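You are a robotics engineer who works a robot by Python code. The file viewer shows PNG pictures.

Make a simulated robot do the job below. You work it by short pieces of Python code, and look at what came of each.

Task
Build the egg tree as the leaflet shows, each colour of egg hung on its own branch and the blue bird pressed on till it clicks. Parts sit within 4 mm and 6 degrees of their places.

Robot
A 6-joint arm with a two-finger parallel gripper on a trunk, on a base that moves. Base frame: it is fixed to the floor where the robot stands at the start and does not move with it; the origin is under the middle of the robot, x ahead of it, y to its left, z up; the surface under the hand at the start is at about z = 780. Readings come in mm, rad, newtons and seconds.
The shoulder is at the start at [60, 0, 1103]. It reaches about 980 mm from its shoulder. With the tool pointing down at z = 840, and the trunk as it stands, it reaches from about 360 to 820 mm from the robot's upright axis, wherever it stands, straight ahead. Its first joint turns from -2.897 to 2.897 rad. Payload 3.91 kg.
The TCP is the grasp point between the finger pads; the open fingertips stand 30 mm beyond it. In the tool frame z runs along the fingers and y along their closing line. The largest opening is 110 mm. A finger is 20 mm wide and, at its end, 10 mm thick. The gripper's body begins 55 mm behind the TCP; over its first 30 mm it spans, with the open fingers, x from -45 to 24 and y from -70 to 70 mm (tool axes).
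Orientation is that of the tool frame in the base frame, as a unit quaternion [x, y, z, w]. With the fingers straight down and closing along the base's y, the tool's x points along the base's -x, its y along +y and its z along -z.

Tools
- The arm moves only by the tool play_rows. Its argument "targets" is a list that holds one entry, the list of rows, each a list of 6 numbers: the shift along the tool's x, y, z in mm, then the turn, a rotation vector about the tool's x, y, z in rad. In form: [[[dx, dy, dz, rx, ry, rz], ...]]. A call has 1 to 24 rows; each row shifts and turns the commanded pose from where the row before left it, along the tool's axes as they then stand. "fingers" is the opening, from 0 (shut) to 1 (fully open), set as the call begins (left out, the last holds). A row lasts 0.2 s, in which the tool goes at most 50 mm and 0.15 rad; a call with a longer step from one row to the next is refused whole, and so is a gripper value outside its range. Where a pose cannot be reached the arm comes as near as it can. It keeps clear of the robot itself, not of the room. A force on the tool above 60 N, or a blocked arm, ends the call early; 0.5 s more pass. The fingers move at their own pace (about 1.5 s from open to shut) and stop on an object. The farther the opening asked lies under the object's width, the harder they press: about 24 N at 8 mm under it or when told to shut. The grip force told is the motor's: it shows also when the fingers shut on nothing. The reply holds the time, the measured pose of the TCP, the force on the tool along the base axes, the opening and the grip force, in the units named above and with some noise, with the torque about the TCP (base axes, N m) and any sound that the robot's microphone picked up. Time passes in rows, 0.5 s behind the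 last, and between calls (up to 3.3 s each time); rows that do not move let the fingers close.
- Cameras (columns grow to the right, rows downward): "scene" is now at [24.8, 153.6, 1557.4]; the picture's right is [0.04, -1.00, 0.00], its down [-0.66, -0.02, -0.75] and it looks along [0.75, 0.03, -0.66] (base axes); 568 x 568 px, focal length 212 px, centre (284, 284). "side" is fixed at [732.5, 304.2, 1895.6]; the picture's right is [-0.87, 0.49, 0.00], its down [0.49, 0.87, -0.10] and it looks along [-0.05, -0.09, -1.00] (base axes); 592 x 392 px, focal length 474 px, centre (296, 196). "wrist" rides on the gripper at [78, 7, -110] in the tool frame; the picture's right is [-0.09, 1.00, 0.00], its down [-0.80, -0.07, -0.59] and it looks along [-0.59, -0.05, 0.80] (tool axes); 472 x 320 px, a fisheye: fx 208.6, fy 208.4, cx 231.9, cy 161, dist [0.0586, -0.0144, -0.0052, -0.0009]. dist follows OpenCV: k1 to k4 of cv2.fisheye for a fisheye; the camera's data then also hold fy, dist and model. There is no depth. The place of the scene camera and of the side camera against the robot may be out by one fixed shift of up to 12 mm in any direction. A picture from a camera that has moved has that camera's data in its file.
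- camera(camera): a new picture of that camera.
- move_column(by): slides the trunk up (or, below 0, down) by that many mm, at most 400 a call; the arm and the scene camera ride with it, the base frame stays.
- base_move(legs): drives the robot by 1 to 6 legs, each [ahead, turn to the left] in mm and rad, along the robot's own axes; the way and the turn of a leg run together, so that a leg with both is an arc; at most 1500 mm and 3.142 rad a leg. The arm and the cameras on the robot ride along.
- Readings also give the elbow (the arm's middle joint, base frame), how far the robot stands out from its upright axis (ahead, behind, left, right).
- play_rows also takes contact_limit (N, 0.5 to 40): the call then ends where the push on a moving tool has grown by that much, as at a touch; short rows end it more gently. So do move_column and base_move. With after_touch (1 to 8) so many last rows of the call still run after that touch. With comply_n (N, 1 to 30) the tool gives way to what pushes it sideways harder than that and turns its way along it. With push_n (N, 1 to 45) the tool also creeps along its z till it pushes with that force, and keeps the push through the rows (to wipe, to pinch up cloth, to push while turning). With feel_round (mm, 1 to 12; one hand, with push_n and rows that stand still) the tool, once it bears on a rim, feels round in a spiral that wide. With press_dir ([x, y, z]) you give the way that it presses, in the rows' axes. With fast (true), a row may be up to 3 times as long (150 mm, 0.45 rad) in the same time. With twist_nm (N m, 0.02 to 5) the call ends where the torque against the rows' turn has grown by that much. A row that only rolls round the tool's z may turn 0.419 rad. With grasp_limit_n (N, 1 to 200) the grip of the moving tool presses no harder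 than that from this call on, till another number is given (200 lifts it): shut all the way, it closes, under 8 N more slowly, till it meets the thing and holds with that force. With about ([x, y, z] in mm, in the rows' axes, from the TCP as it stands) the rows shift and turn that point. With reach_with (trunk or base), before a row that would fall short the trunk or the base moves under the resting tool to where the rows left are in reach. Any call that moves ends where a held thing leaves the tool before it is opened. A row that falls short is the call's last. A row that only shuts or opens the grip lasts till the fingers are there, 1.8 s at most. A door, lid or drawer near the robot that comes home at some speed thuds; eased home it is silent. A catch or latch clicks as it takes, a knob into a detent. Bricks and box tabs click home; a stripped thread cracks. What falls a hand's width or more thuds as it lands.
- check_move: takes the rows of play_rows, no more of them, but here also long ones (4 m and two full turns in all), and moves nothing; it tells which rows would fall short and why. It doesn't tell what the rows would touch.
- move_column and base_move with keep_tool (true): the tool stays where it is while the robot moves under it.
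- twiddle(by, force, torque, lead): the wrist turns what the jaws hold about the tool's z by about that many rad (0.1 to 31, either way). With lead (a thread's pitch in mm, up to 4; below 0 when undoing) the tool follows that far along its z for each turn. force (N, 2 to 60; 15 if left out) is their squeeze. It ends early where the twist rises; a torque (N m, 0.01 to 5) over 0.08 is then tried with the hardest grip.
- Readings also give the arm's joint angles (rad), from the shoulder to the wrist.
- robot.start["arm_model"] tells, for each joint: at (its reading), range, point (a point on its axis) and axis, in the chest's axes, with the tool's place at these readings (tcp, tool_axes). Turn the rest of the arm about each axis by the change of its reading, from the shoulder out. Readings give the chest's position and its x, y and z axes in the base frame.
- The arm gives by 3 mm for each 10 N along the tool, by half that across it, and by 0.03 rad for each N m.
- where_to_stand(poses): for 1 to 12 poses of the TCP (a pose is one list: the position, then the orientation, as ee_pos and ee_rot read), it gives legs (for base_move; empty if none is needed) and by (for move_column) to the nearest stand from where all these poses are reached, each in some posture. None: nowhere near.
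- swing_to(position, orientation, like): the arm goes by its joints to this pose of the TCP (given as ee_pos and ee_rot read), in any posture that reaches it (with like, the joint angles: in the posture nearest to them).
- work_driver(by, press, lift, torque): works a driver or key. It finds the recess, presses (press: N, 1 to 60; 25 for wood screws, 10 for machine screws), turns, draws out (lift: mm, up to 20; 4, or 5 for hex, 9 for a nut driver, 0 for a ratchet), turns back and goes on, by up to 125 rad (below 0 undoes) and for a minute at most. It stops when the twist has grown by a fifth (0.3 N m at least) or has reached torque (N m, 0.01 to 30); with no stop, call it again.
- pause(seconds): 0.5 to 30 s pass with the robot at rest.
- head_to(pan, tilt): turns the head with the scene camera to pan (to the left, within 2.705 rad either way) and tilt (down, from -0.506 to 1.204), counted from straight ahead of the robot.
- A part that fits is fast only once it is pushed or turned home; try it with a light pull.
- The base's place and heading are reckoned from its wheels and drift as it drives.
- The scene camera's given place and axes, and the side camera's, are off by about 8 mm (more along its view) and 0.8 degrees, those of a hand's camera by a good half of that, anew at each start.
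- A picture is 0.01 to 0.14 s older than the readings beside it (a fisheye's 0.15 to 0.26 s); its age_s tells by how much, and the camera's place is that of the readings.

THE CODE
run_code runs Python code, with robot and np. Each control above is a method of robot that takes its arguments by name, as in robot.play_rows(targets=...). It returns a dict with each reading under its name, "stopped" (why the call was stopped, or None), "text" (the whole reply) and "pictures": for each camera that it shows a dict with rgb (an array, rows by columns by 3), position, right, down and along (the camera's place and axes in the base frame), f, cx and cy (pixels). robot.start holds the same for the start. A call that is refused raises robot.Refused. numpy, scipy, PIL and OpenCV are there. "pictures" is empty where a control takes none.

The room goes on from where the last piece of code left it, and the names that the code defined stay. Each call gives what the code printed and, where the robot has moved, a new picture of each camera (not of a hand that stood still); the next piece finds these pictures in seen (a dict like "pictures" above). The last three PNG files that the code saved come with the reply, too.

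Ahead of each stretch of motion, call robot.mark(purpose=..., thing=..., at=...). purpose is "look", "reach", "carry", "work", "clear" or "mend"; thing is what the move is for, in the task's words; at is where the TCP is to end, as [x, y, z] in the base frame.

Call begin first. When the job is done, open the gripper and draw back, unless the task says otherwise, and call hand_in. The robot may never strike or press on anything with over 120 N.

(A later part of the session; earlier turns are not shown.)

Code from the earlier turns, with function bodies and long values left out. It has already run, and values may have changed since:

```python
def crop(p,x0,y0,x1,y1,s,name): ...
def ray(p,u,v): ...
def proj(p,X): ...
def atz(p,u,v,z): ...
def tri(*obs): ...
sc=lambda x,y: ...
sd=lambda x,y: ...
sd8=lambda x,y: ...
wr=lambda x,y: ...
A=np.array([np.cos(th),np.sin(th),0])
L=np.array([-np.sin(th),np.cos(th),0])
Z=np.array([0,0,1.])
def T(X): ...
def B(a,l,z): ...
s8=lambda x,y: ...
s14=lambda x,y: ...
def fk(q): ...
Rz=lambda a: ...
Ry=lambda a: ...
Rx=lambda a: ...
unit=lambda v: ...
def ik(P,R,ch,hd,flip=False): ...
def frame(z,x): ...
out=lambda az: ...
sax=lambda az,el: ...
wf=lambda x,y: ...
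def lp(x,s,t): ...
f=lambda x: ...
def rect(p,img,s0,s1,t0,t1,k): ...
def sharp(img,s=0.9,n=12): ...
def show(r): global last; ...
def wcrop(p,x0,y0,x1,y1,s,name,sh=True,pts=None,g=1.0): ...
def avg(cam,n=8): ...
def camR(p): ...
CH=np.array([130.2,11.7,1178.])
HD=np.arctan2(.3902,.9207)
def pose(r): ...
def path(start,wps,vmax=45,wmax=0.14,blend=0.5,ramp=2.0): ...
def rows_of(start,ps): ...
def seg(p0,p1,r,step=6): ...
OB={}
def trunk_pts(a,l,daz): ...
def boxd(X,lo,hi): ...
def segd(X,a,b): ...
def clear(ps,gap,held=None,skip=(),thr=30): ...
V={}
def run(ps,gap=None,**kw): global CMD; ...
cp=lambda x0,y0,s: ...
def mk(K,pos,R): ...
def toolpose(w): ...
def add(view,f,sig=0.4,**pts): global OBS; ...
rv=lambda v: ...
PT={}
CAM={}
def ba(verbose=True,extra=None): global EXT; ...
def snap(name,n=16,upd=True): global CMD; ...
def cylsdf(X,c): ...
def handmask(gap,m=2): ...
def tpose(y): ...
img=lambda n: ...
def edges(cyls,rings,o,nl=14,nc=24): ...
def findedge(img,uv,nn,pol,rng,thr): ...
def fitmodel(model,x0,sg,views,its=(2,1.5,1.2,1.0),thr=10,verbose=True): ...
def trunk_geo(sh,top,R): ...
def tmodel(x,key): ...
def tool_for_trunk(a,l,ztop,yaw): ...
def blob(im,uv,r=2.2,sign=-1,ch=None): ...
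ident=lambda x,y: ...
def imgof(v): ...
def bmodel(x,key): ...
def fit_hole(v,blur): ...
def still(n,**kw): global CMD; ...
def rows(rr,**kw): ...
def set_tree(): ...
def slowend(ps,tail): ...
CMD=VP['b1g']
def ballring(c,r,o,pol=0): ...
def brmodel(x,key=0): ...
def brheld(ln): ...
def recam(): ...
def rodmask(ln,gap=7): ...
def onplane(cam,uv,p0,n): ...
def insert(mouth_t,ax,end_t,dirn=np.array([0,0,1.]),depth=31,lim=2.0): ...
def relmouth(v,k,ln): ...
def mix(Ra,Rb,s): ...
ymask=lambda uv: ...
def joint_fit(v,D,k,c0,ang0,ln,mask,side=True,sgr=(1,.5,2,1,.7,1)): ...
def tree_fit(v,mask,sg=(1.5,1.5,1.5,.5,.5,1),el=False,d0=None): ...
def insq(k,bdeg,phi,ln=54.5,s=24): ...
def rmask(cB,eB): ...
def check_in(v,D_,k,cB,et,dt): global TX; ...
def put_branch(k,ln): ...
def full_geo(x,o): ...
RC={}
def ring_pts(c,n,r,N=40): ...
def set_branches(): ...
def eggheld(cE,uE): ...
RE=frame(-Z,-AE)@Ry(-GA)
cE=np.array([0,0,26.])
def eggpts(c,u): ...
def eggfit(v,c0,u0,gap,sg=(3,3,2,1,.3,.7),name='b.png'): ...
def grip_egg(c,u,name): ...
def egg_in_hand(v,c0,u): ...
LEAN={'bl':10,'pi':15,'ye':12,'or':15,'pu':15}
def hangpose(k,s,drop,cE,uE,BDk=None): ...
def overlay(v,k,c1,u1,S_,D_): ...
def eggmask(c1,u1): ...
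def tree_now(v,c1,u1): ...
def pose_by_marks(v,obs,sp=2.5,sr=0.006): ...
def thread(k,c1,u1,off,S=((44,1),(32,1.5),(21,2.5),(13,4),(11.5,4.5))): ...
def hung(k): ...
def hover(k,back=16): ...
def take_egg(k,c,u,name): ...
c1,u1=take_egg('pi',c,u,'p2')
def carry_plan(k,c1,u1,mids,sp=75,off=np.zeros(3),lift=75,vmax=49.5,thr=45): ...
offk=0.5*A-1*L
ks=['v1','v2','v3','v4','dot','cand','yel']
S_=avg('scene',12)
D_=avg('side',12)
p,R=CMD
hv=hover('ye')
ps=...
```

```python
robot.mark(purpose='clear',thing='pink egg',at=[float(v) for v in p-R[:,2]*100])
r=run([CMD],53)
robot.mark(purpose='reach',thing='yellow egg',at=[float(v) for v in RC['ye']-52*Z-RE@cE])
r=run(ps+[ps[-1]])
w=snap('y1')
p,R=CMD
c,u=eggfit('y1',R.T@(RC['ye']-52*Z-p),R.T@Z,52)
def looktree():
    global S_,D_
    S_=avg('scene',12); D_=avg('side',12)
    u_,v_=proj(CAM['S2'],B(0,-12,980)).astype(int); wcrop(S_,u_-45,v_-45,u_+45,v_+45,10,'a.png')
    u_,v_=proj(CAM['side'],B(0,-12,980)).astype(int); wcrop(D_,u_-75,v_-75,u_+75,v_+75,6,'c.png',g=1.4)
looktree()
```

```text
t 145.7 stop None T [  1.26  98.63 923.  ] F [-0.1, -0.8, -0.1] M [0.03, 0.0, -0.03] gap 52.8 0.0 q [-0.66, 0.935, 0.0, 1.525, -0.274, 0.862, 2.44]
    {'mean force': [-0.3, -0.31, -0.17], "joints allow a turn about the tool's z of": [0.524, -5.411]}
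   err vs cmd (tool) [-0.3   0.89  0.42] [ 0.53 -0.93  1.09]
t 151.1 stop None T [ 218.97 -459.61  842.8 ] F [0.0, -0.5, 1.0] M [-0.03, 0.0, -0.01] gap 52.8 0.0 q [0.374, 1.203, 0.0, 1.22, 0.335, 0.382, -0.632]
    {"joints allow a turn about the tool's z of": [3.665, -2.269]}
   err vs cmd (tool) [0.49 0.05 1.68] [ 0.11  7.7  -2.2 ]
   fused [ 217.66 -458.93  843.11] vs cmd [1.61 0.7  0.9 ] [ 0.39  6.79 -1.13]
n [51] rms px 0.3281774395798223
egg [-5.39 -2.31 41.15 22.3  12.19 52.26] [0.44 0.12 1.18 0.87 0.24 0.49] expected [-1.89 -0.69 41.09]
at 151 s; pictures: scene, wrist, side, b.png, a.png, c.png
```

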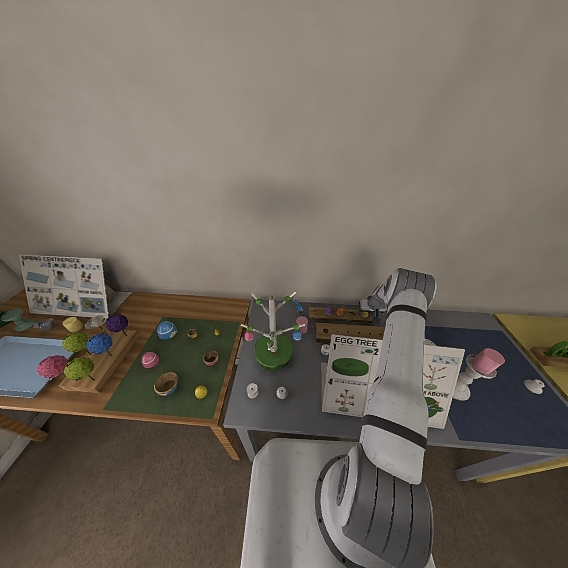

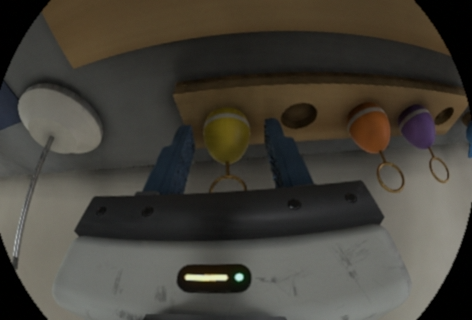

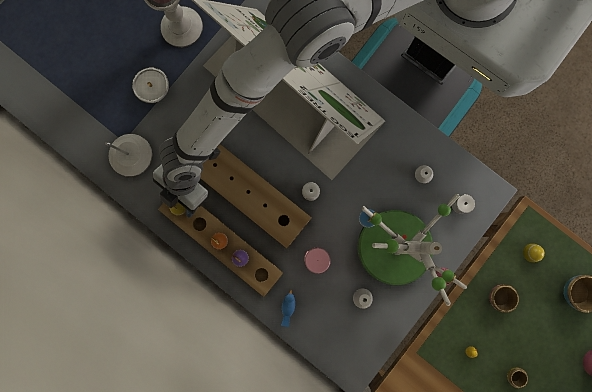

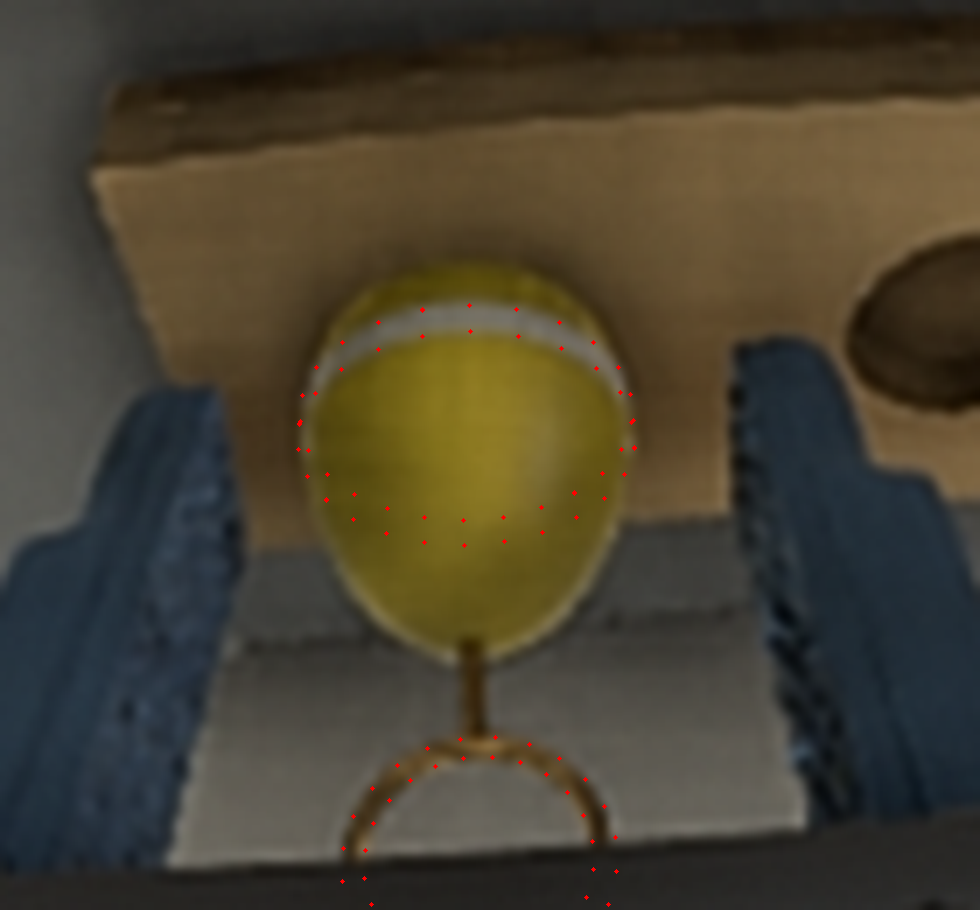

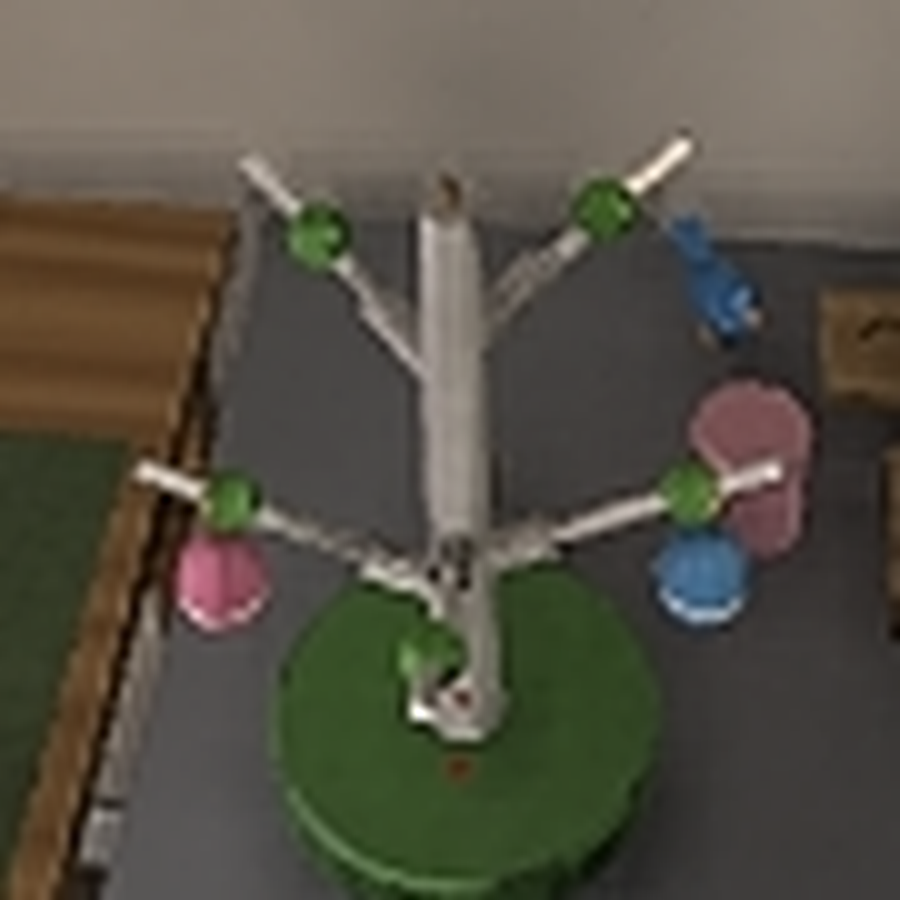

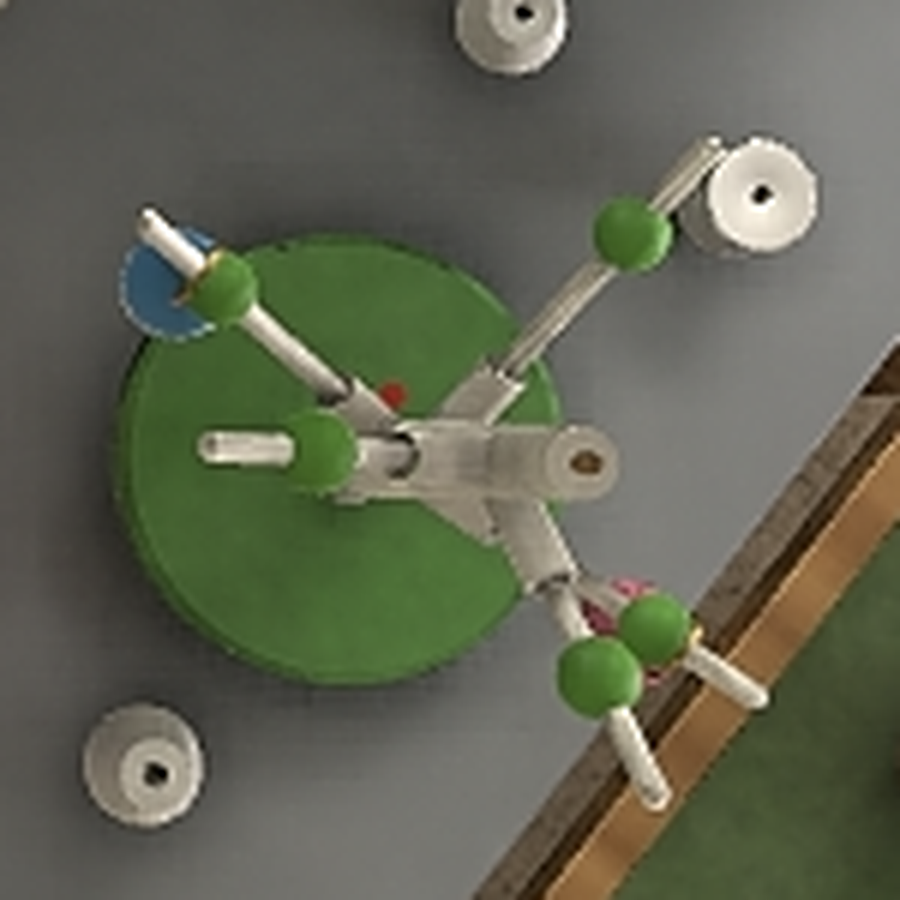

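```python
c1,u1=take_egg('ye',c,u,'y2')
offk=1*A+2.2*L
print(T(hangpose('ye',54,1,c1,u1)[0]))
for ln in (8,10,12,15):
    LEAN['ye']=ln
    print(ln,[np.round(ik(*hangpose('ye',s,1,c1,u1),CH,HD)[0],2) for s in (75,54,11)])
LEAN['ye']=12
ps=carry_plan('ye',c1,u1,[(B(120,-290,1050),.3),(B(-20,-160,1120),.6),(B(-150,-70,1100),.9)],sp=78,off=offk)
for q in ps: print(T(q[0]).round(),np.round(ik(q[0],q[1],CH,HD)[0],2))
```

```text
t 152.5 stop None T [ 230.94 -461.79  829.9 ] F [0.9, -1.1, 0.1] M [-0.02, 0.0, 0.0] gap 44.8 0.1 q [0.37, 1.251, 0.0, 1.145, 0.311, 0.407, -0.604]
    {"joints allow a turn about the tool's z of": [3.491, -2.269]}
   err vs cmd (tool) [-2.14 -0.3   2.04] [ 1.59  0.91 -1.81]
t 153.5 stop None T [ 228.89 -462.57  830.7 ] F [0.0, 0.6, 0.2] M [0.0, 0.0, 0.02] gap 36.2 10.3 q [0.37, 1.251, 0.0, 1.141, 0.309, 0.408, -0.6]
    {'mean force': [0.01, 0.04, 0.16], "joints allow a turn about the tool's z of": [3.491, -2.269]}
   err vs cmd (tool) [-0.54 -1.12  0.55] [-0.27  2.78  0.92]
   fused [ 229.37 -461.62  830.84] vs cmd [-1.03 -0.16  0.58] [-0.43  0.42  0.5 ]
band 1.0 ring 0.9
[ 1.02  0.   25.42] [ 1.85  0.   25.88] [-0.37 -0.   -0.93]
[-148.65  -12.53  991.18]
8 [array([-0.64,  0.37,  2.4 , -0.32,  0.27,  0.95]), array([-0.61,  0.42,  2.36, -0.32,  0.26,  0.92]), array([-0.56,  0.52,  2.27, -0.31,  0.25,  0.86])]
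10 [array([-0.65,  0.37,  2.42, -0.46,  0.24,  1.1 ]), array([-0.62,  0.42,  2.38, -0.46,  0.23,  1.07]), array([-0.57,  0.51,  2.28, -0.45,  0.22,  1.01])]
12 [array([-0.66,  0.37,  2.43, -0.63,  0.22,  1.28]), array([-0.63,  0.42,  2.39, -0.65,  0.21,  1.26]), array([-0.57,  0.51,  2.3 , -0.64,  0.19,  1.21])]
15 [array([-0.68,  0.37,  2.45, -0.95,  0.2 ,  1.61]), array([-0.65,  0.42,  2.41, -0.99,  0.19,  1.62]), array([-0.59,  0.51,  2.32, -1.02,  0.17,  1.59])]
rows 19 near: {('table', 'finger'): (32, 0), ('table', 'held'): (19, 0), ('rack', 'finger'): (17, 0), ('rack', 'held'): (4, 0), ('Bye', 'finger'): (21, 18), ('Bye', 'held'): (11, 18), ('Bye', 'body'): (39, 18)}
  joint margin [2.22 0.83 0.12 2.23 1.54 1.74] max step [0.11 0.12 0.14 0.15 0.09 0.22] min q5 0.21
[ 229. -462.  843.] [ 0.37  1.23  1.16  0.31  0.41 -0.6 ]
[ 228. -460.  877.] [ 0.37  1.16  1.2   0.29  0.44 -0.58]
[ 218. -444.  916.] [ 0.35  1.06  1.3   0.27  0.44 -0.54]
[ 199. -413.  946.] [ 0.32  0.95  1.44  0.25  0.42 -0.49]
[ 177. -380.  975.] [ 0.27  0.84  1.56  0.21  0.4  -0.43]
[ 156. -346. 1003.] [ 0.22  0.74  1.67  0.17  0.4  -0.34]
[ 134. -312. 1031.] [ 0.17  0.65  1.76  0.12  0.41 -0.25]
[ 107. -280. 1054.] [ 0.12  0.56  1.85  0.07  0.41 -0.15]
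[  75. -248. 1072.] [ 0.06  0.46  1.95  0.03  0.42 -0.06]
[  42. -217. 1089.] [-0.01  0.37  2.04 -0.02  0.43  0.04]
[   8. -186. 1106.] [-0.08  0.29  2.12 -0.06  0.45  0.15]
[ -27. -156. 1115.] [-0.16  0.21  2.19 -0.11  0.47  0.27]
[ -66. -128. 1113.] [-0.25  0.16  2.28 -0.15  0.46  0.4 ]
[-106. -101. 1107.] [-0.36  0.11  2.36 -0.2   0.45  0.54]
[-139.  -74. 1094.] [-0.47  0.1   2.41 -0.26  0.43  0.7 ]
[-157.  -48. 1064.] [-0.56  0.17  2.44 -0.34  0.36  0.88]
[-161.  -25. 1025.] [-0.63  0.3   2.43 -0.49  0.27  1.1 ]
[-155.  -12.  999.] [-0.64  0.39  2.4  -0.61  0.22  1.24]
[-148.  -10.  991.] [-0.64  0.42  2.38 -0.64  0.21  1.26]
at 154 s; pictures: scene, wrist, side, b.png
```

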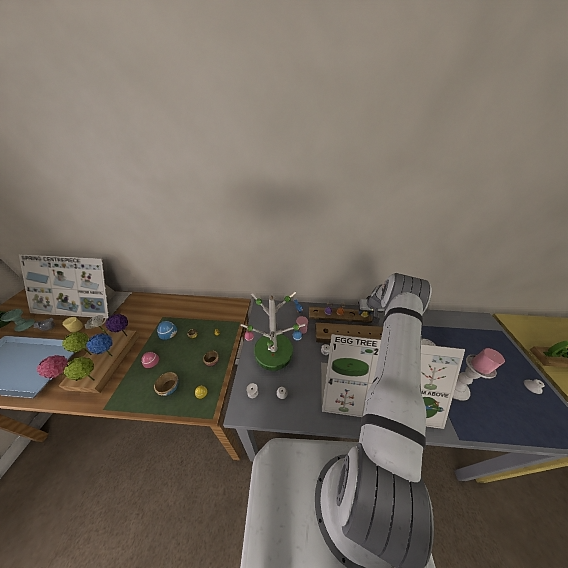

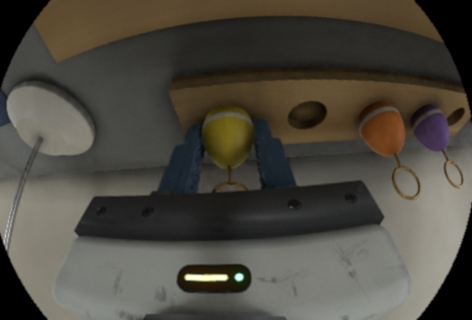

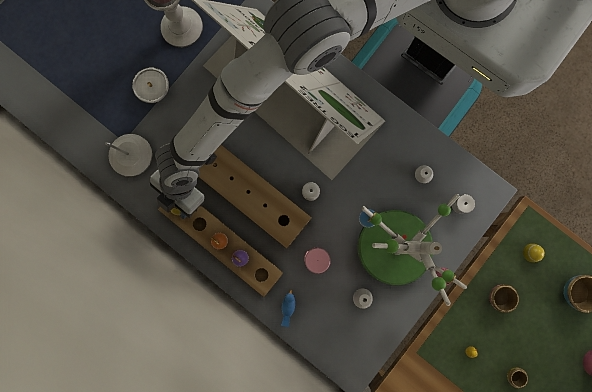

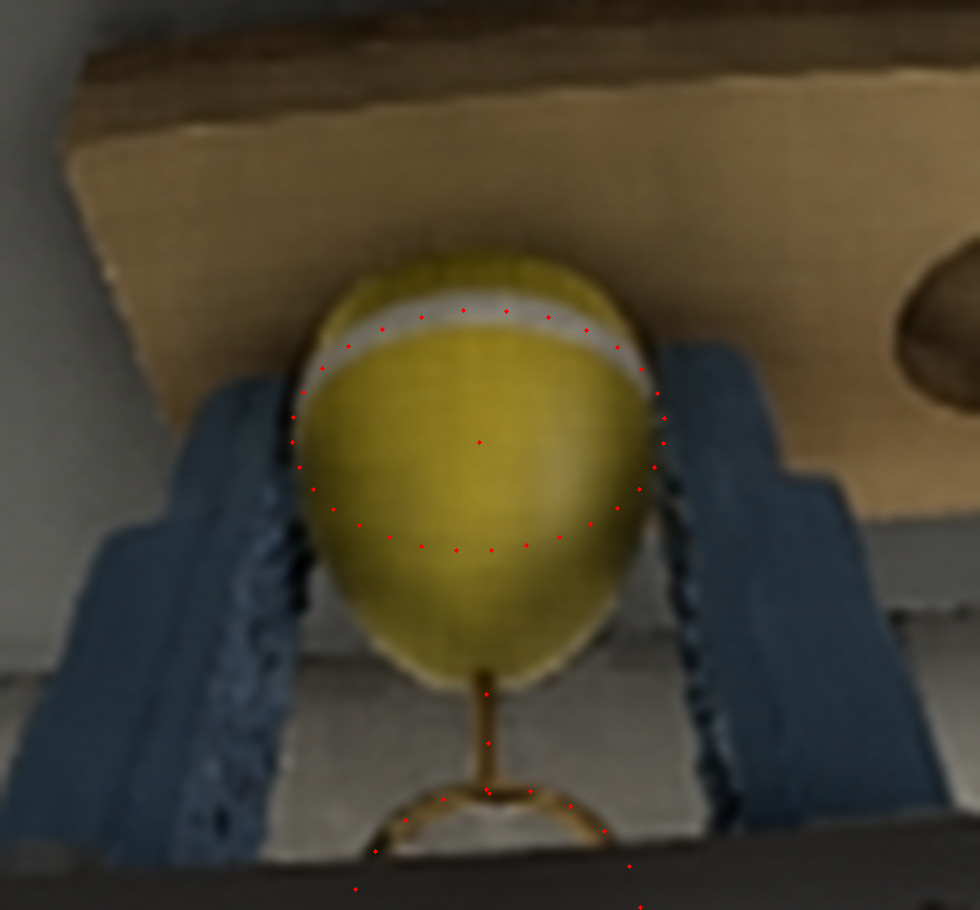

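```python
LEAN['ye']=10.5
ps=carry_plan('ye',c1,u1,[(B(120,-290,1050),.3),(B(-20,-160,1120),.6),(B(-145,-70,1100),.9)],sp=76,off=offk)
ck=robot.check_move(targets=[rows_of(CMD,ps)]); print(ck['text'][:400])
```

```text
rows 19 near: {('table', 'finger'): (32, 0), ('table', 'held'): (19, 0), ('rack', 'finger'): (16, 0), ('rack', 'held'): (4, 0), ('Bye', 'finger'): (21, 18), ('Bye', 'held'): (11, 18), ('Bye', 'body'): (38, 18)}
  joint margin [2.23 0.83 0.14 2.36 1.52 1.89] max step [0.11 0.12 0.13 0.11 0.09 0.18] min q5 0.23
every row is in reach
at 154 s; pictures: scene, wrist, side
```

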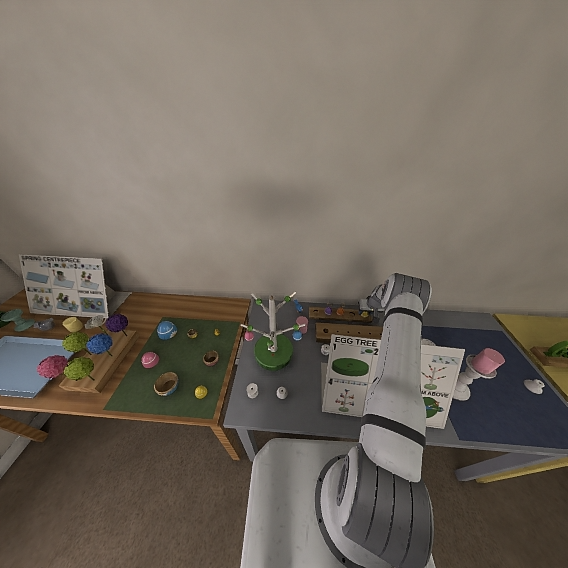

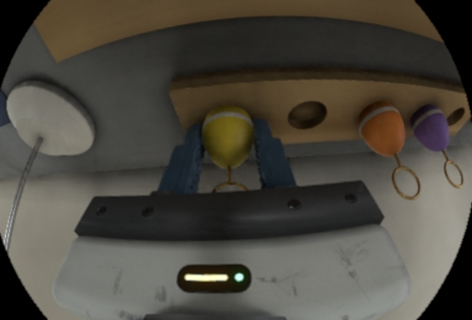

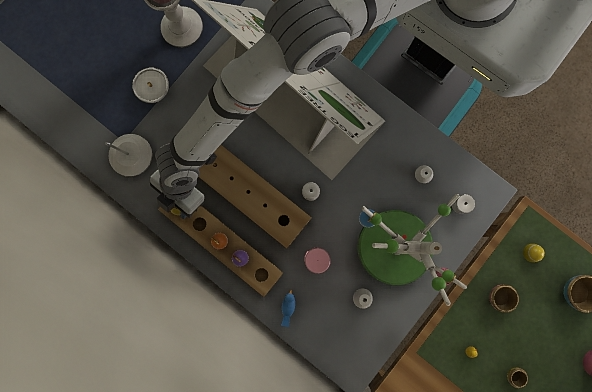

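```python
def at_pre(v,k):
    global S_,D_
    snap(v); S_=avg('scene',12); D_=avg('side',12)
    overlay(v,k,c1,u1,S_,D_)
    ks=['v1','v2','v3','v4','dot','cand','rhole']
    wcrop(V[v],60,0,400,210,4,'b.png',g=1.2,pts=proj(CAM[v],np.array([PT[k_] for k_ in ks])))
    print({k_:((proj(CAM[v],PT[k_])+.5-[60,0])*4).round() for k_ in ks})
    print(egg_in_hand(v,c1,u1))
robot.mark(purpose='carry',thing='yellow egg',at=[float(v) for v in hangpose('ye',11.5,4.5,c1,u1)[0]])
r=run(ps+[ps[-1]])
at_pre('y3','ye')
```

```text
t 157.8 stop None T [-148.44   -9.63  990.1 ] F [0.1, 0.4, 0.8] M [0.03, -0.03, 0.01] gap 35.8 10.6 q [-0.63, 0.428, 0.0, 2.37, -0.529, 0.223, 1.147]
    {"joints allow a turn about the tool's z of": [1.92, -4.189]}
   err vs cmd (tool) [0.37 0.71 1.36] [ 0.68 -4.56 -0.43]
   fused [-148.12   -9.03  989.06] vs cmd [0.25 1.31 2.44] [ 0.68 -5.65  0.15]
{'v1': array([497., 170.]), 'v2': array([864., 141.]), 'v3': array([740., 768.]), 'v4': array([235., 640.]), 'dot': array([691., 517.]), 'cand': array([488., 816.]), 'rhole': array([299., 743.])}
band 0.2 ring -0.2
[ 1.85  0.   25.88]
at 158 s; pictures: scene, wrist, side, a.png, c.png, b.png
```

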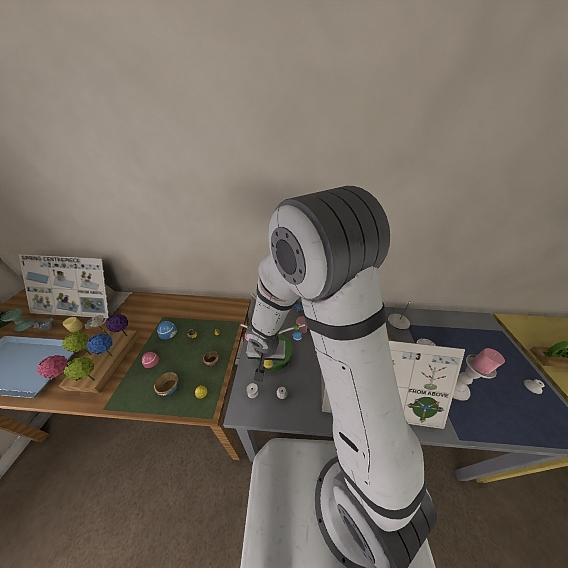

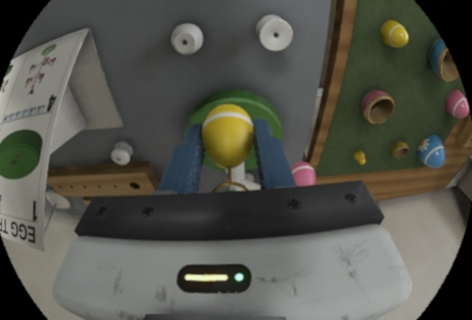

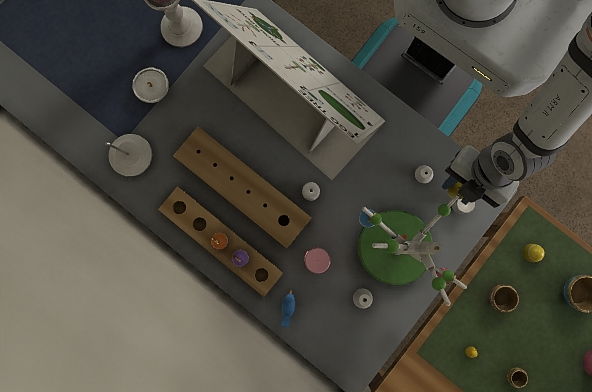

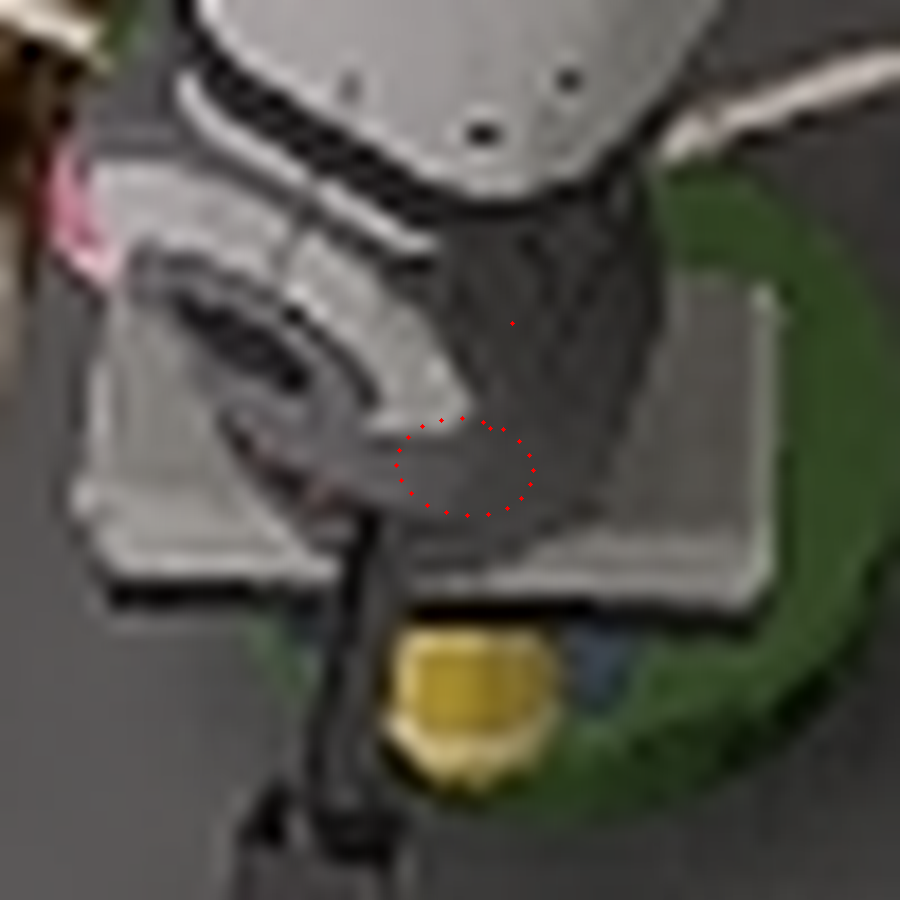

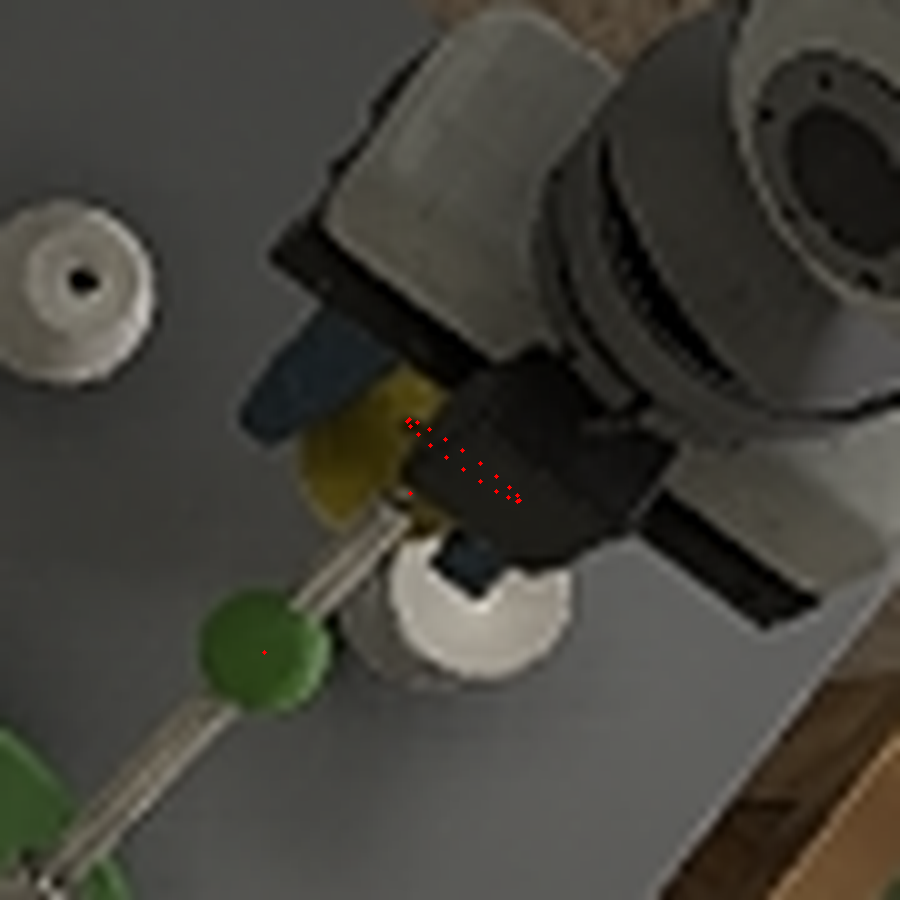

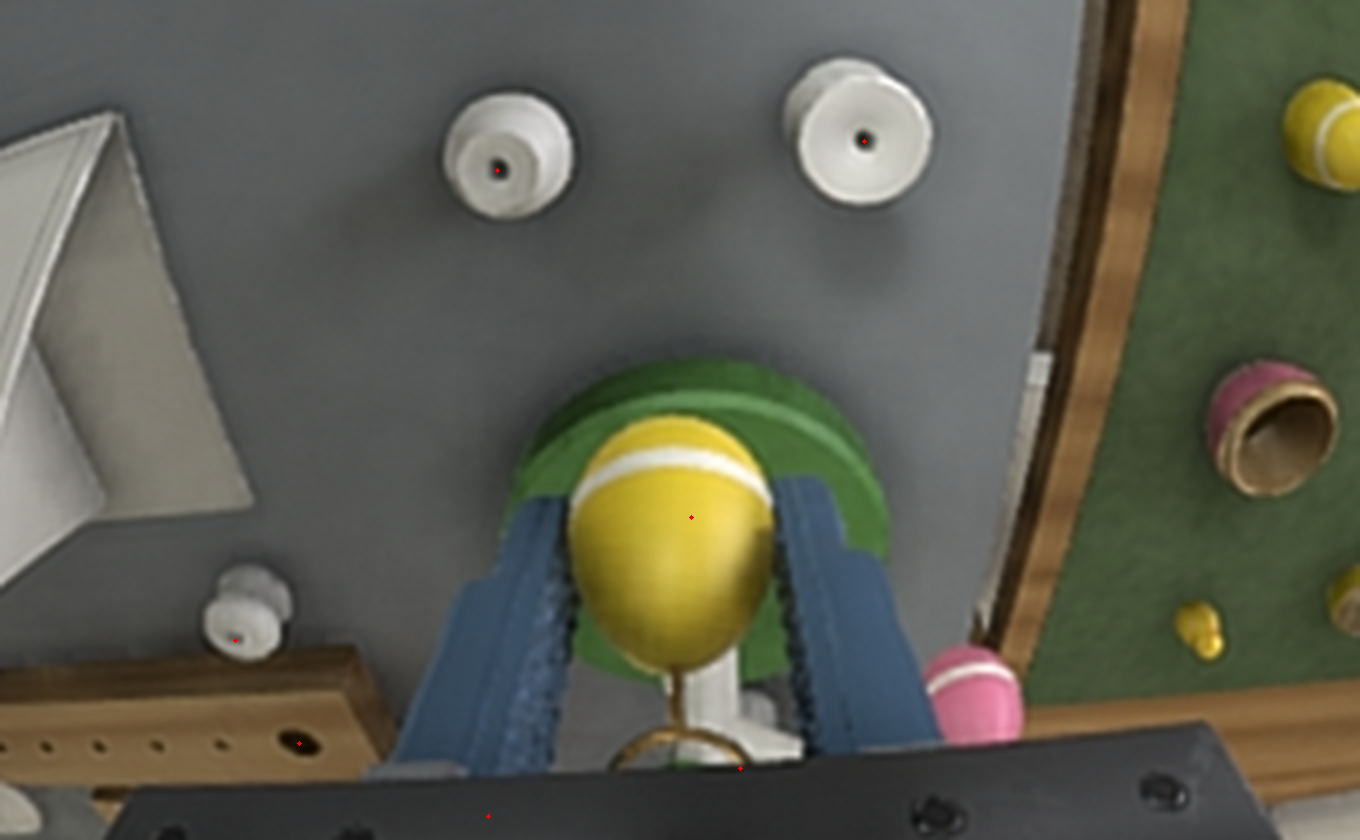

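```python
def do_thread(k,off,v):
    global S_,D_
    ps=thread(k,c1,u1,off)
    clear(ps,38,eggheld(c1,u1),thr=30)
    r=run(ps+[ps[-1]],contact_limit=4)
    snap(v); S_=avg('scene',12); D_=avg('side',12)
    overlay(v,k,c1,u1,S_,D_)
    wcrop(V[v],60,0,400,210,4,'b.png',g=1.2)
    print(egg_in_hand(v,c1,u1))
do_thread('ye',0.5*A+0.6*L,'y4')
```

```text
rows 5 near: {('Bye', 'finger'): (12, 4), ('Bye', 'held'): (2, 4), ('Bye', 'body'): (8, 4)}
  joint margin [2.25 1.54 0.21 2.35 1.79 1.9 ] max step [0.02 0.03 0.02 0.   0.01 0.01] min q5 0.2
t 160.1 stop None T [-111.58  -12.46  968.2 ] F [-0.2, 0.7, 0.9] M [0.01, 0.02, -0.02] gap 35.8 10.0 q [-0.564, 0.518, 0.0, 2.286, -0.482, 0.211, 1.037]
    {"joints allow a turn about the tool's z of": [1.92, -4.014]}
   err vs cmd (tool) [-0.57 -0.77 -1.22] [-0.85  3.43  0.11]
   fused [-111.69  -12.99  968.27] vs cmd [-0.48 -1.29 -1.3 ] [0.55 3.   0.89]
band 0.2 ring -0.1
[ 1.89  0.   25.9 ]
at 160 s; pictures: scene, wrist, side, a.png, c.png, b.png
```

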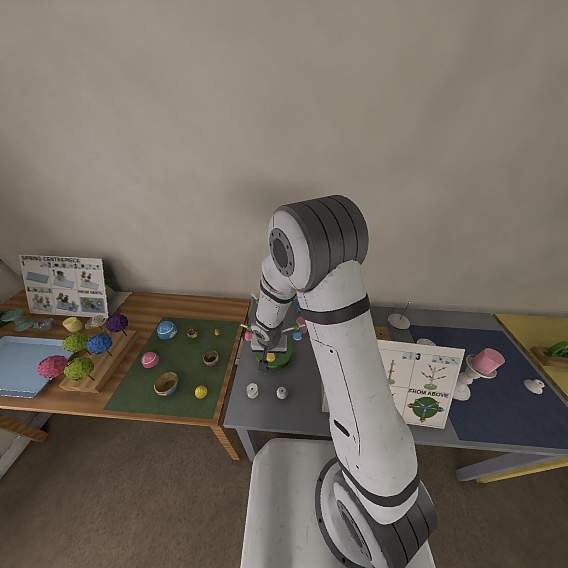

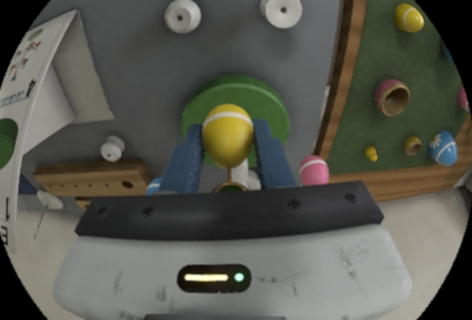

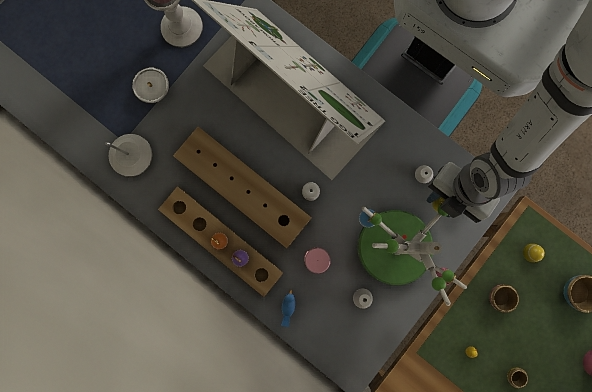

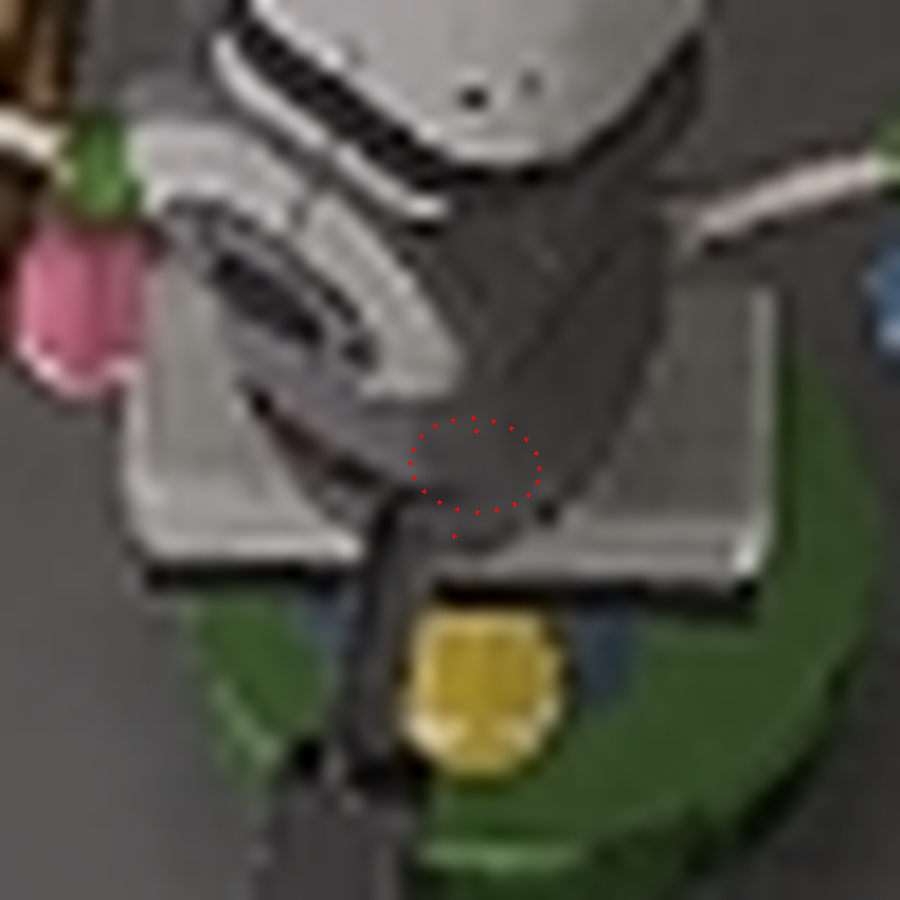

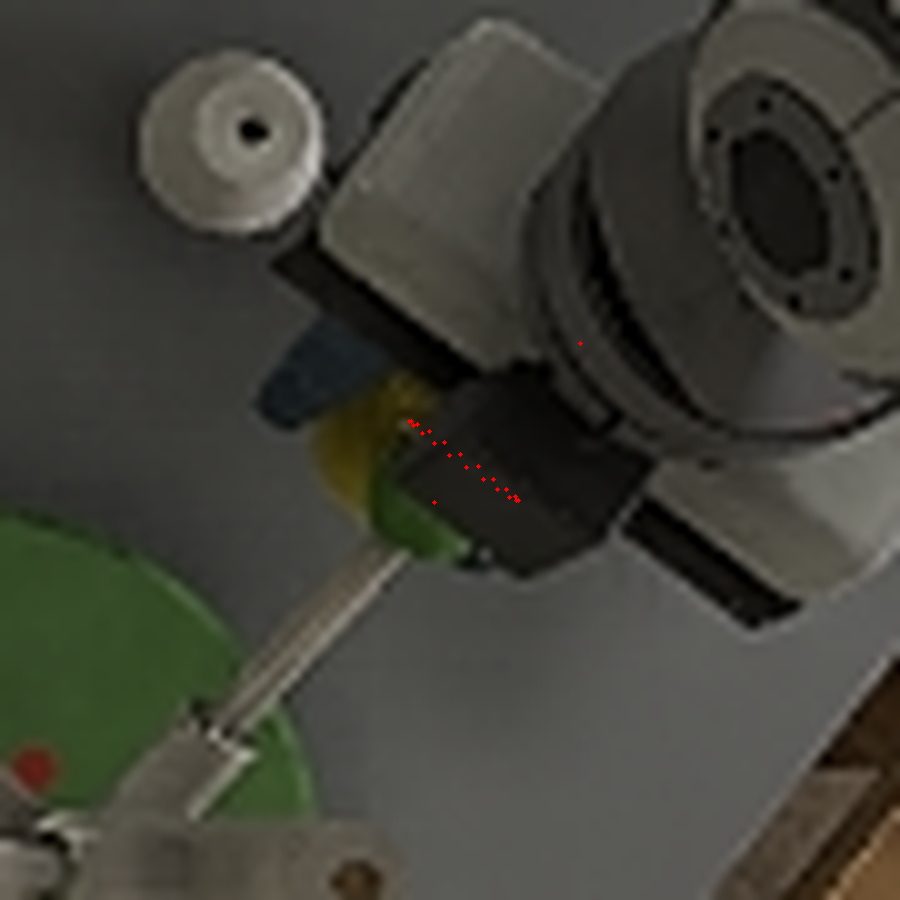

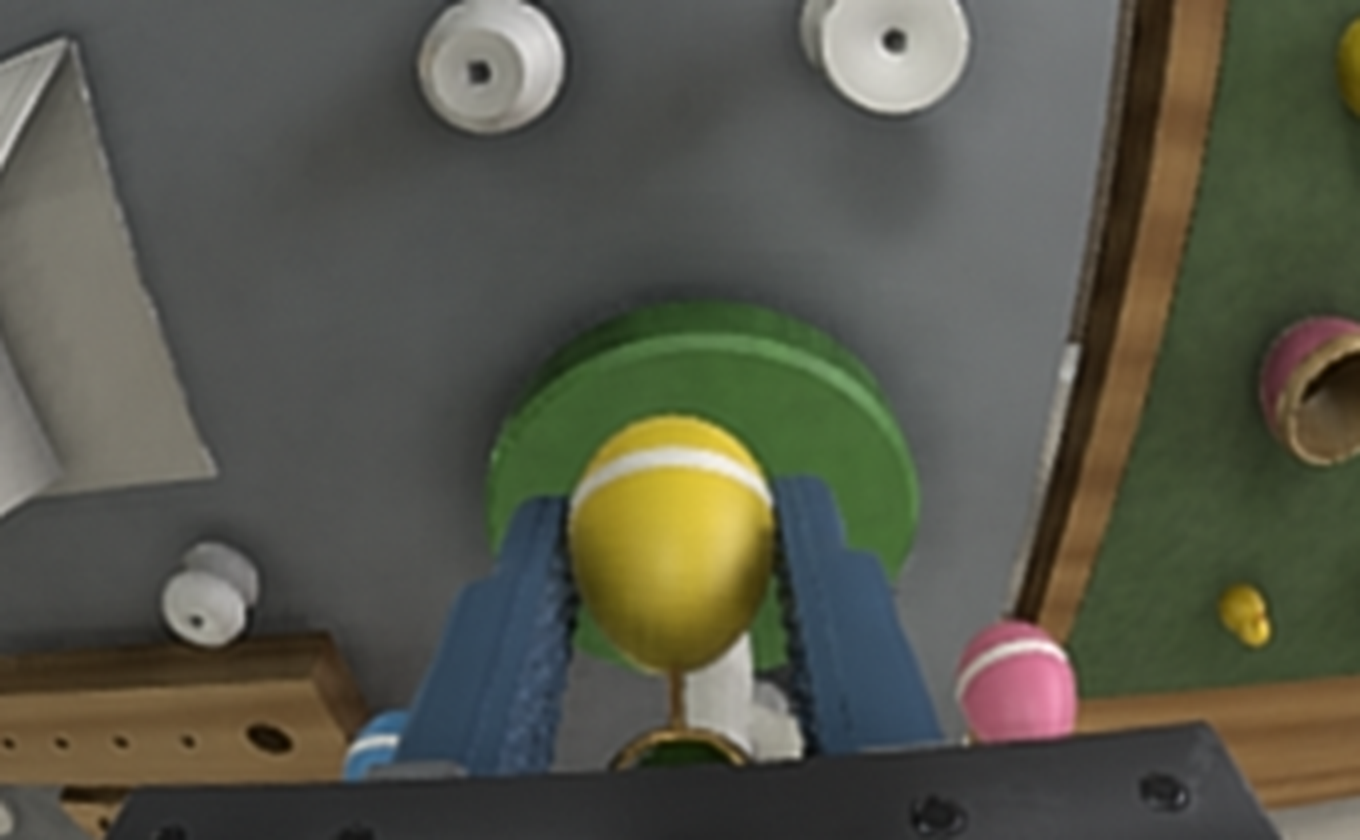

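```python
p,R=CMD; hv=hover('or'); OB['hye']=hung('ye')
ps=path(CMD,[(p-R[:,2]*118+R[:,0]*5,R),(B(-25,-150,1105),mix(R,RE,.35)),(B(110,-270,1030),mix(R,RE,.7)),(hv[0]-RE[:,2]*80,RE),hv],vmax=49.5,wmax=.148,ramp=2)
clear(ps,54,thr=40)
for q in ps: print(T(q[0]).round(),end=' ')
```

```text
rows 17 near: {('Bye', 'finger'): (19, 0), ('Bye', 'body'): (21, 0), ('hye', 'finger'): (10, 0), ('hye', 'body'): (35, 0), ('epu', 'finger'): (8, 16), ('eor', 'finger'): (11, 16), ('rack', 'finger'): (18, 16), ('table', 'finger'): (33, 16), ('epu', 'body'): (36, 16), ('eor', 'body'): (36, 16)}
  joint margin [2.28 0.92 0.25 2.42 1.53 2.  ] max step [0.12 0.12 0.11 0.11 0.11 0.14] min q5 0.23
[-114.  -13.  980.] [-122.  -13. 1015.] [-129.  -16. 1059.] [-118.  -36. 1084.] [ -90.  -71. 1093.] [ -60. -108. 1098.] [ -29. -144. 1099.] [   4. -176. 1089.] [  37. -205. 1070.] [  71. -235. 1052.] [ 103. -263. 1030.] [ 131. -287. 1001.] [ 157. -309.  965.] [ 182. -327.  929.] [ 204. -336.  888.] [ 217. -337.  856.] [ 222. -337.  845.]
at 160 s; pictures: none, as the robot has not moved
```

```python
robot.mark(purpose='clear',thing='yellow egg',at=[float(v) for v in p-R[:,2]*100])
r=run([CMD],53)
robot.mark(purpose='reach',thing='orange egg',at=[float(v) for v in RC['or']-52*Z-RE@cE])
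r=run(ps+[ps[-1]])
w=snap('or1')
p,R=CMD
c,u=eggfit('or1',R.T@(RC['or']-52*Z-p),R.T@Z,52)
looktree()
```

```text
t 160.9 stop None T [-111.37  -12.22  968.4 ] F [-0.2, -0.3, 0.1] M [0.0, 0.0, 0.02] gap 53.1 0.0 q [-0.564, 0.517, 0.0, 2.285, -0.476, 0.213, 1.031]
    {'mean force': [-0.18, 0.26, -0.25], "joints allow a turn about the tool's z of": [1.92, -4.014]}
   err vs cmd (tool) [-0.34  0.76 -0.07] [-1.4   0.44 -0.78]
t 164.8 stop None T [ 222.98 -338.11  843.9 ] F [-0.7, -0.3, -0.8] M [-0.01, -0.02, 0.02] gap 53.1 0.2 q [0.19, 1.143, 0.0, 1.36, 0.227, 0.267, -0.37]
    {"joints allow a turn about the tool's z of": [3.316, -2.618]}
   err vs cmd (tool) [-1.11 -0.62  1.14] [-1.19  1.25 -4.33]
   fused [ 222.75 -337.85  843.8 ] vs cmd [-0.86 -0.36  1.14] [-0.86  1.08 -4.7 ]
n [60] rms px 0.38462626217846146
egg [-2.35 -0.51 43.26 22.38 11.82 51.65] [0.36 0.08 1.03 0.77 0.17 0.45] expected [ 0.81  0.32 40.86]
at 165 s; pictures: scene, wrist, side, b.png, a.png, c.png
```

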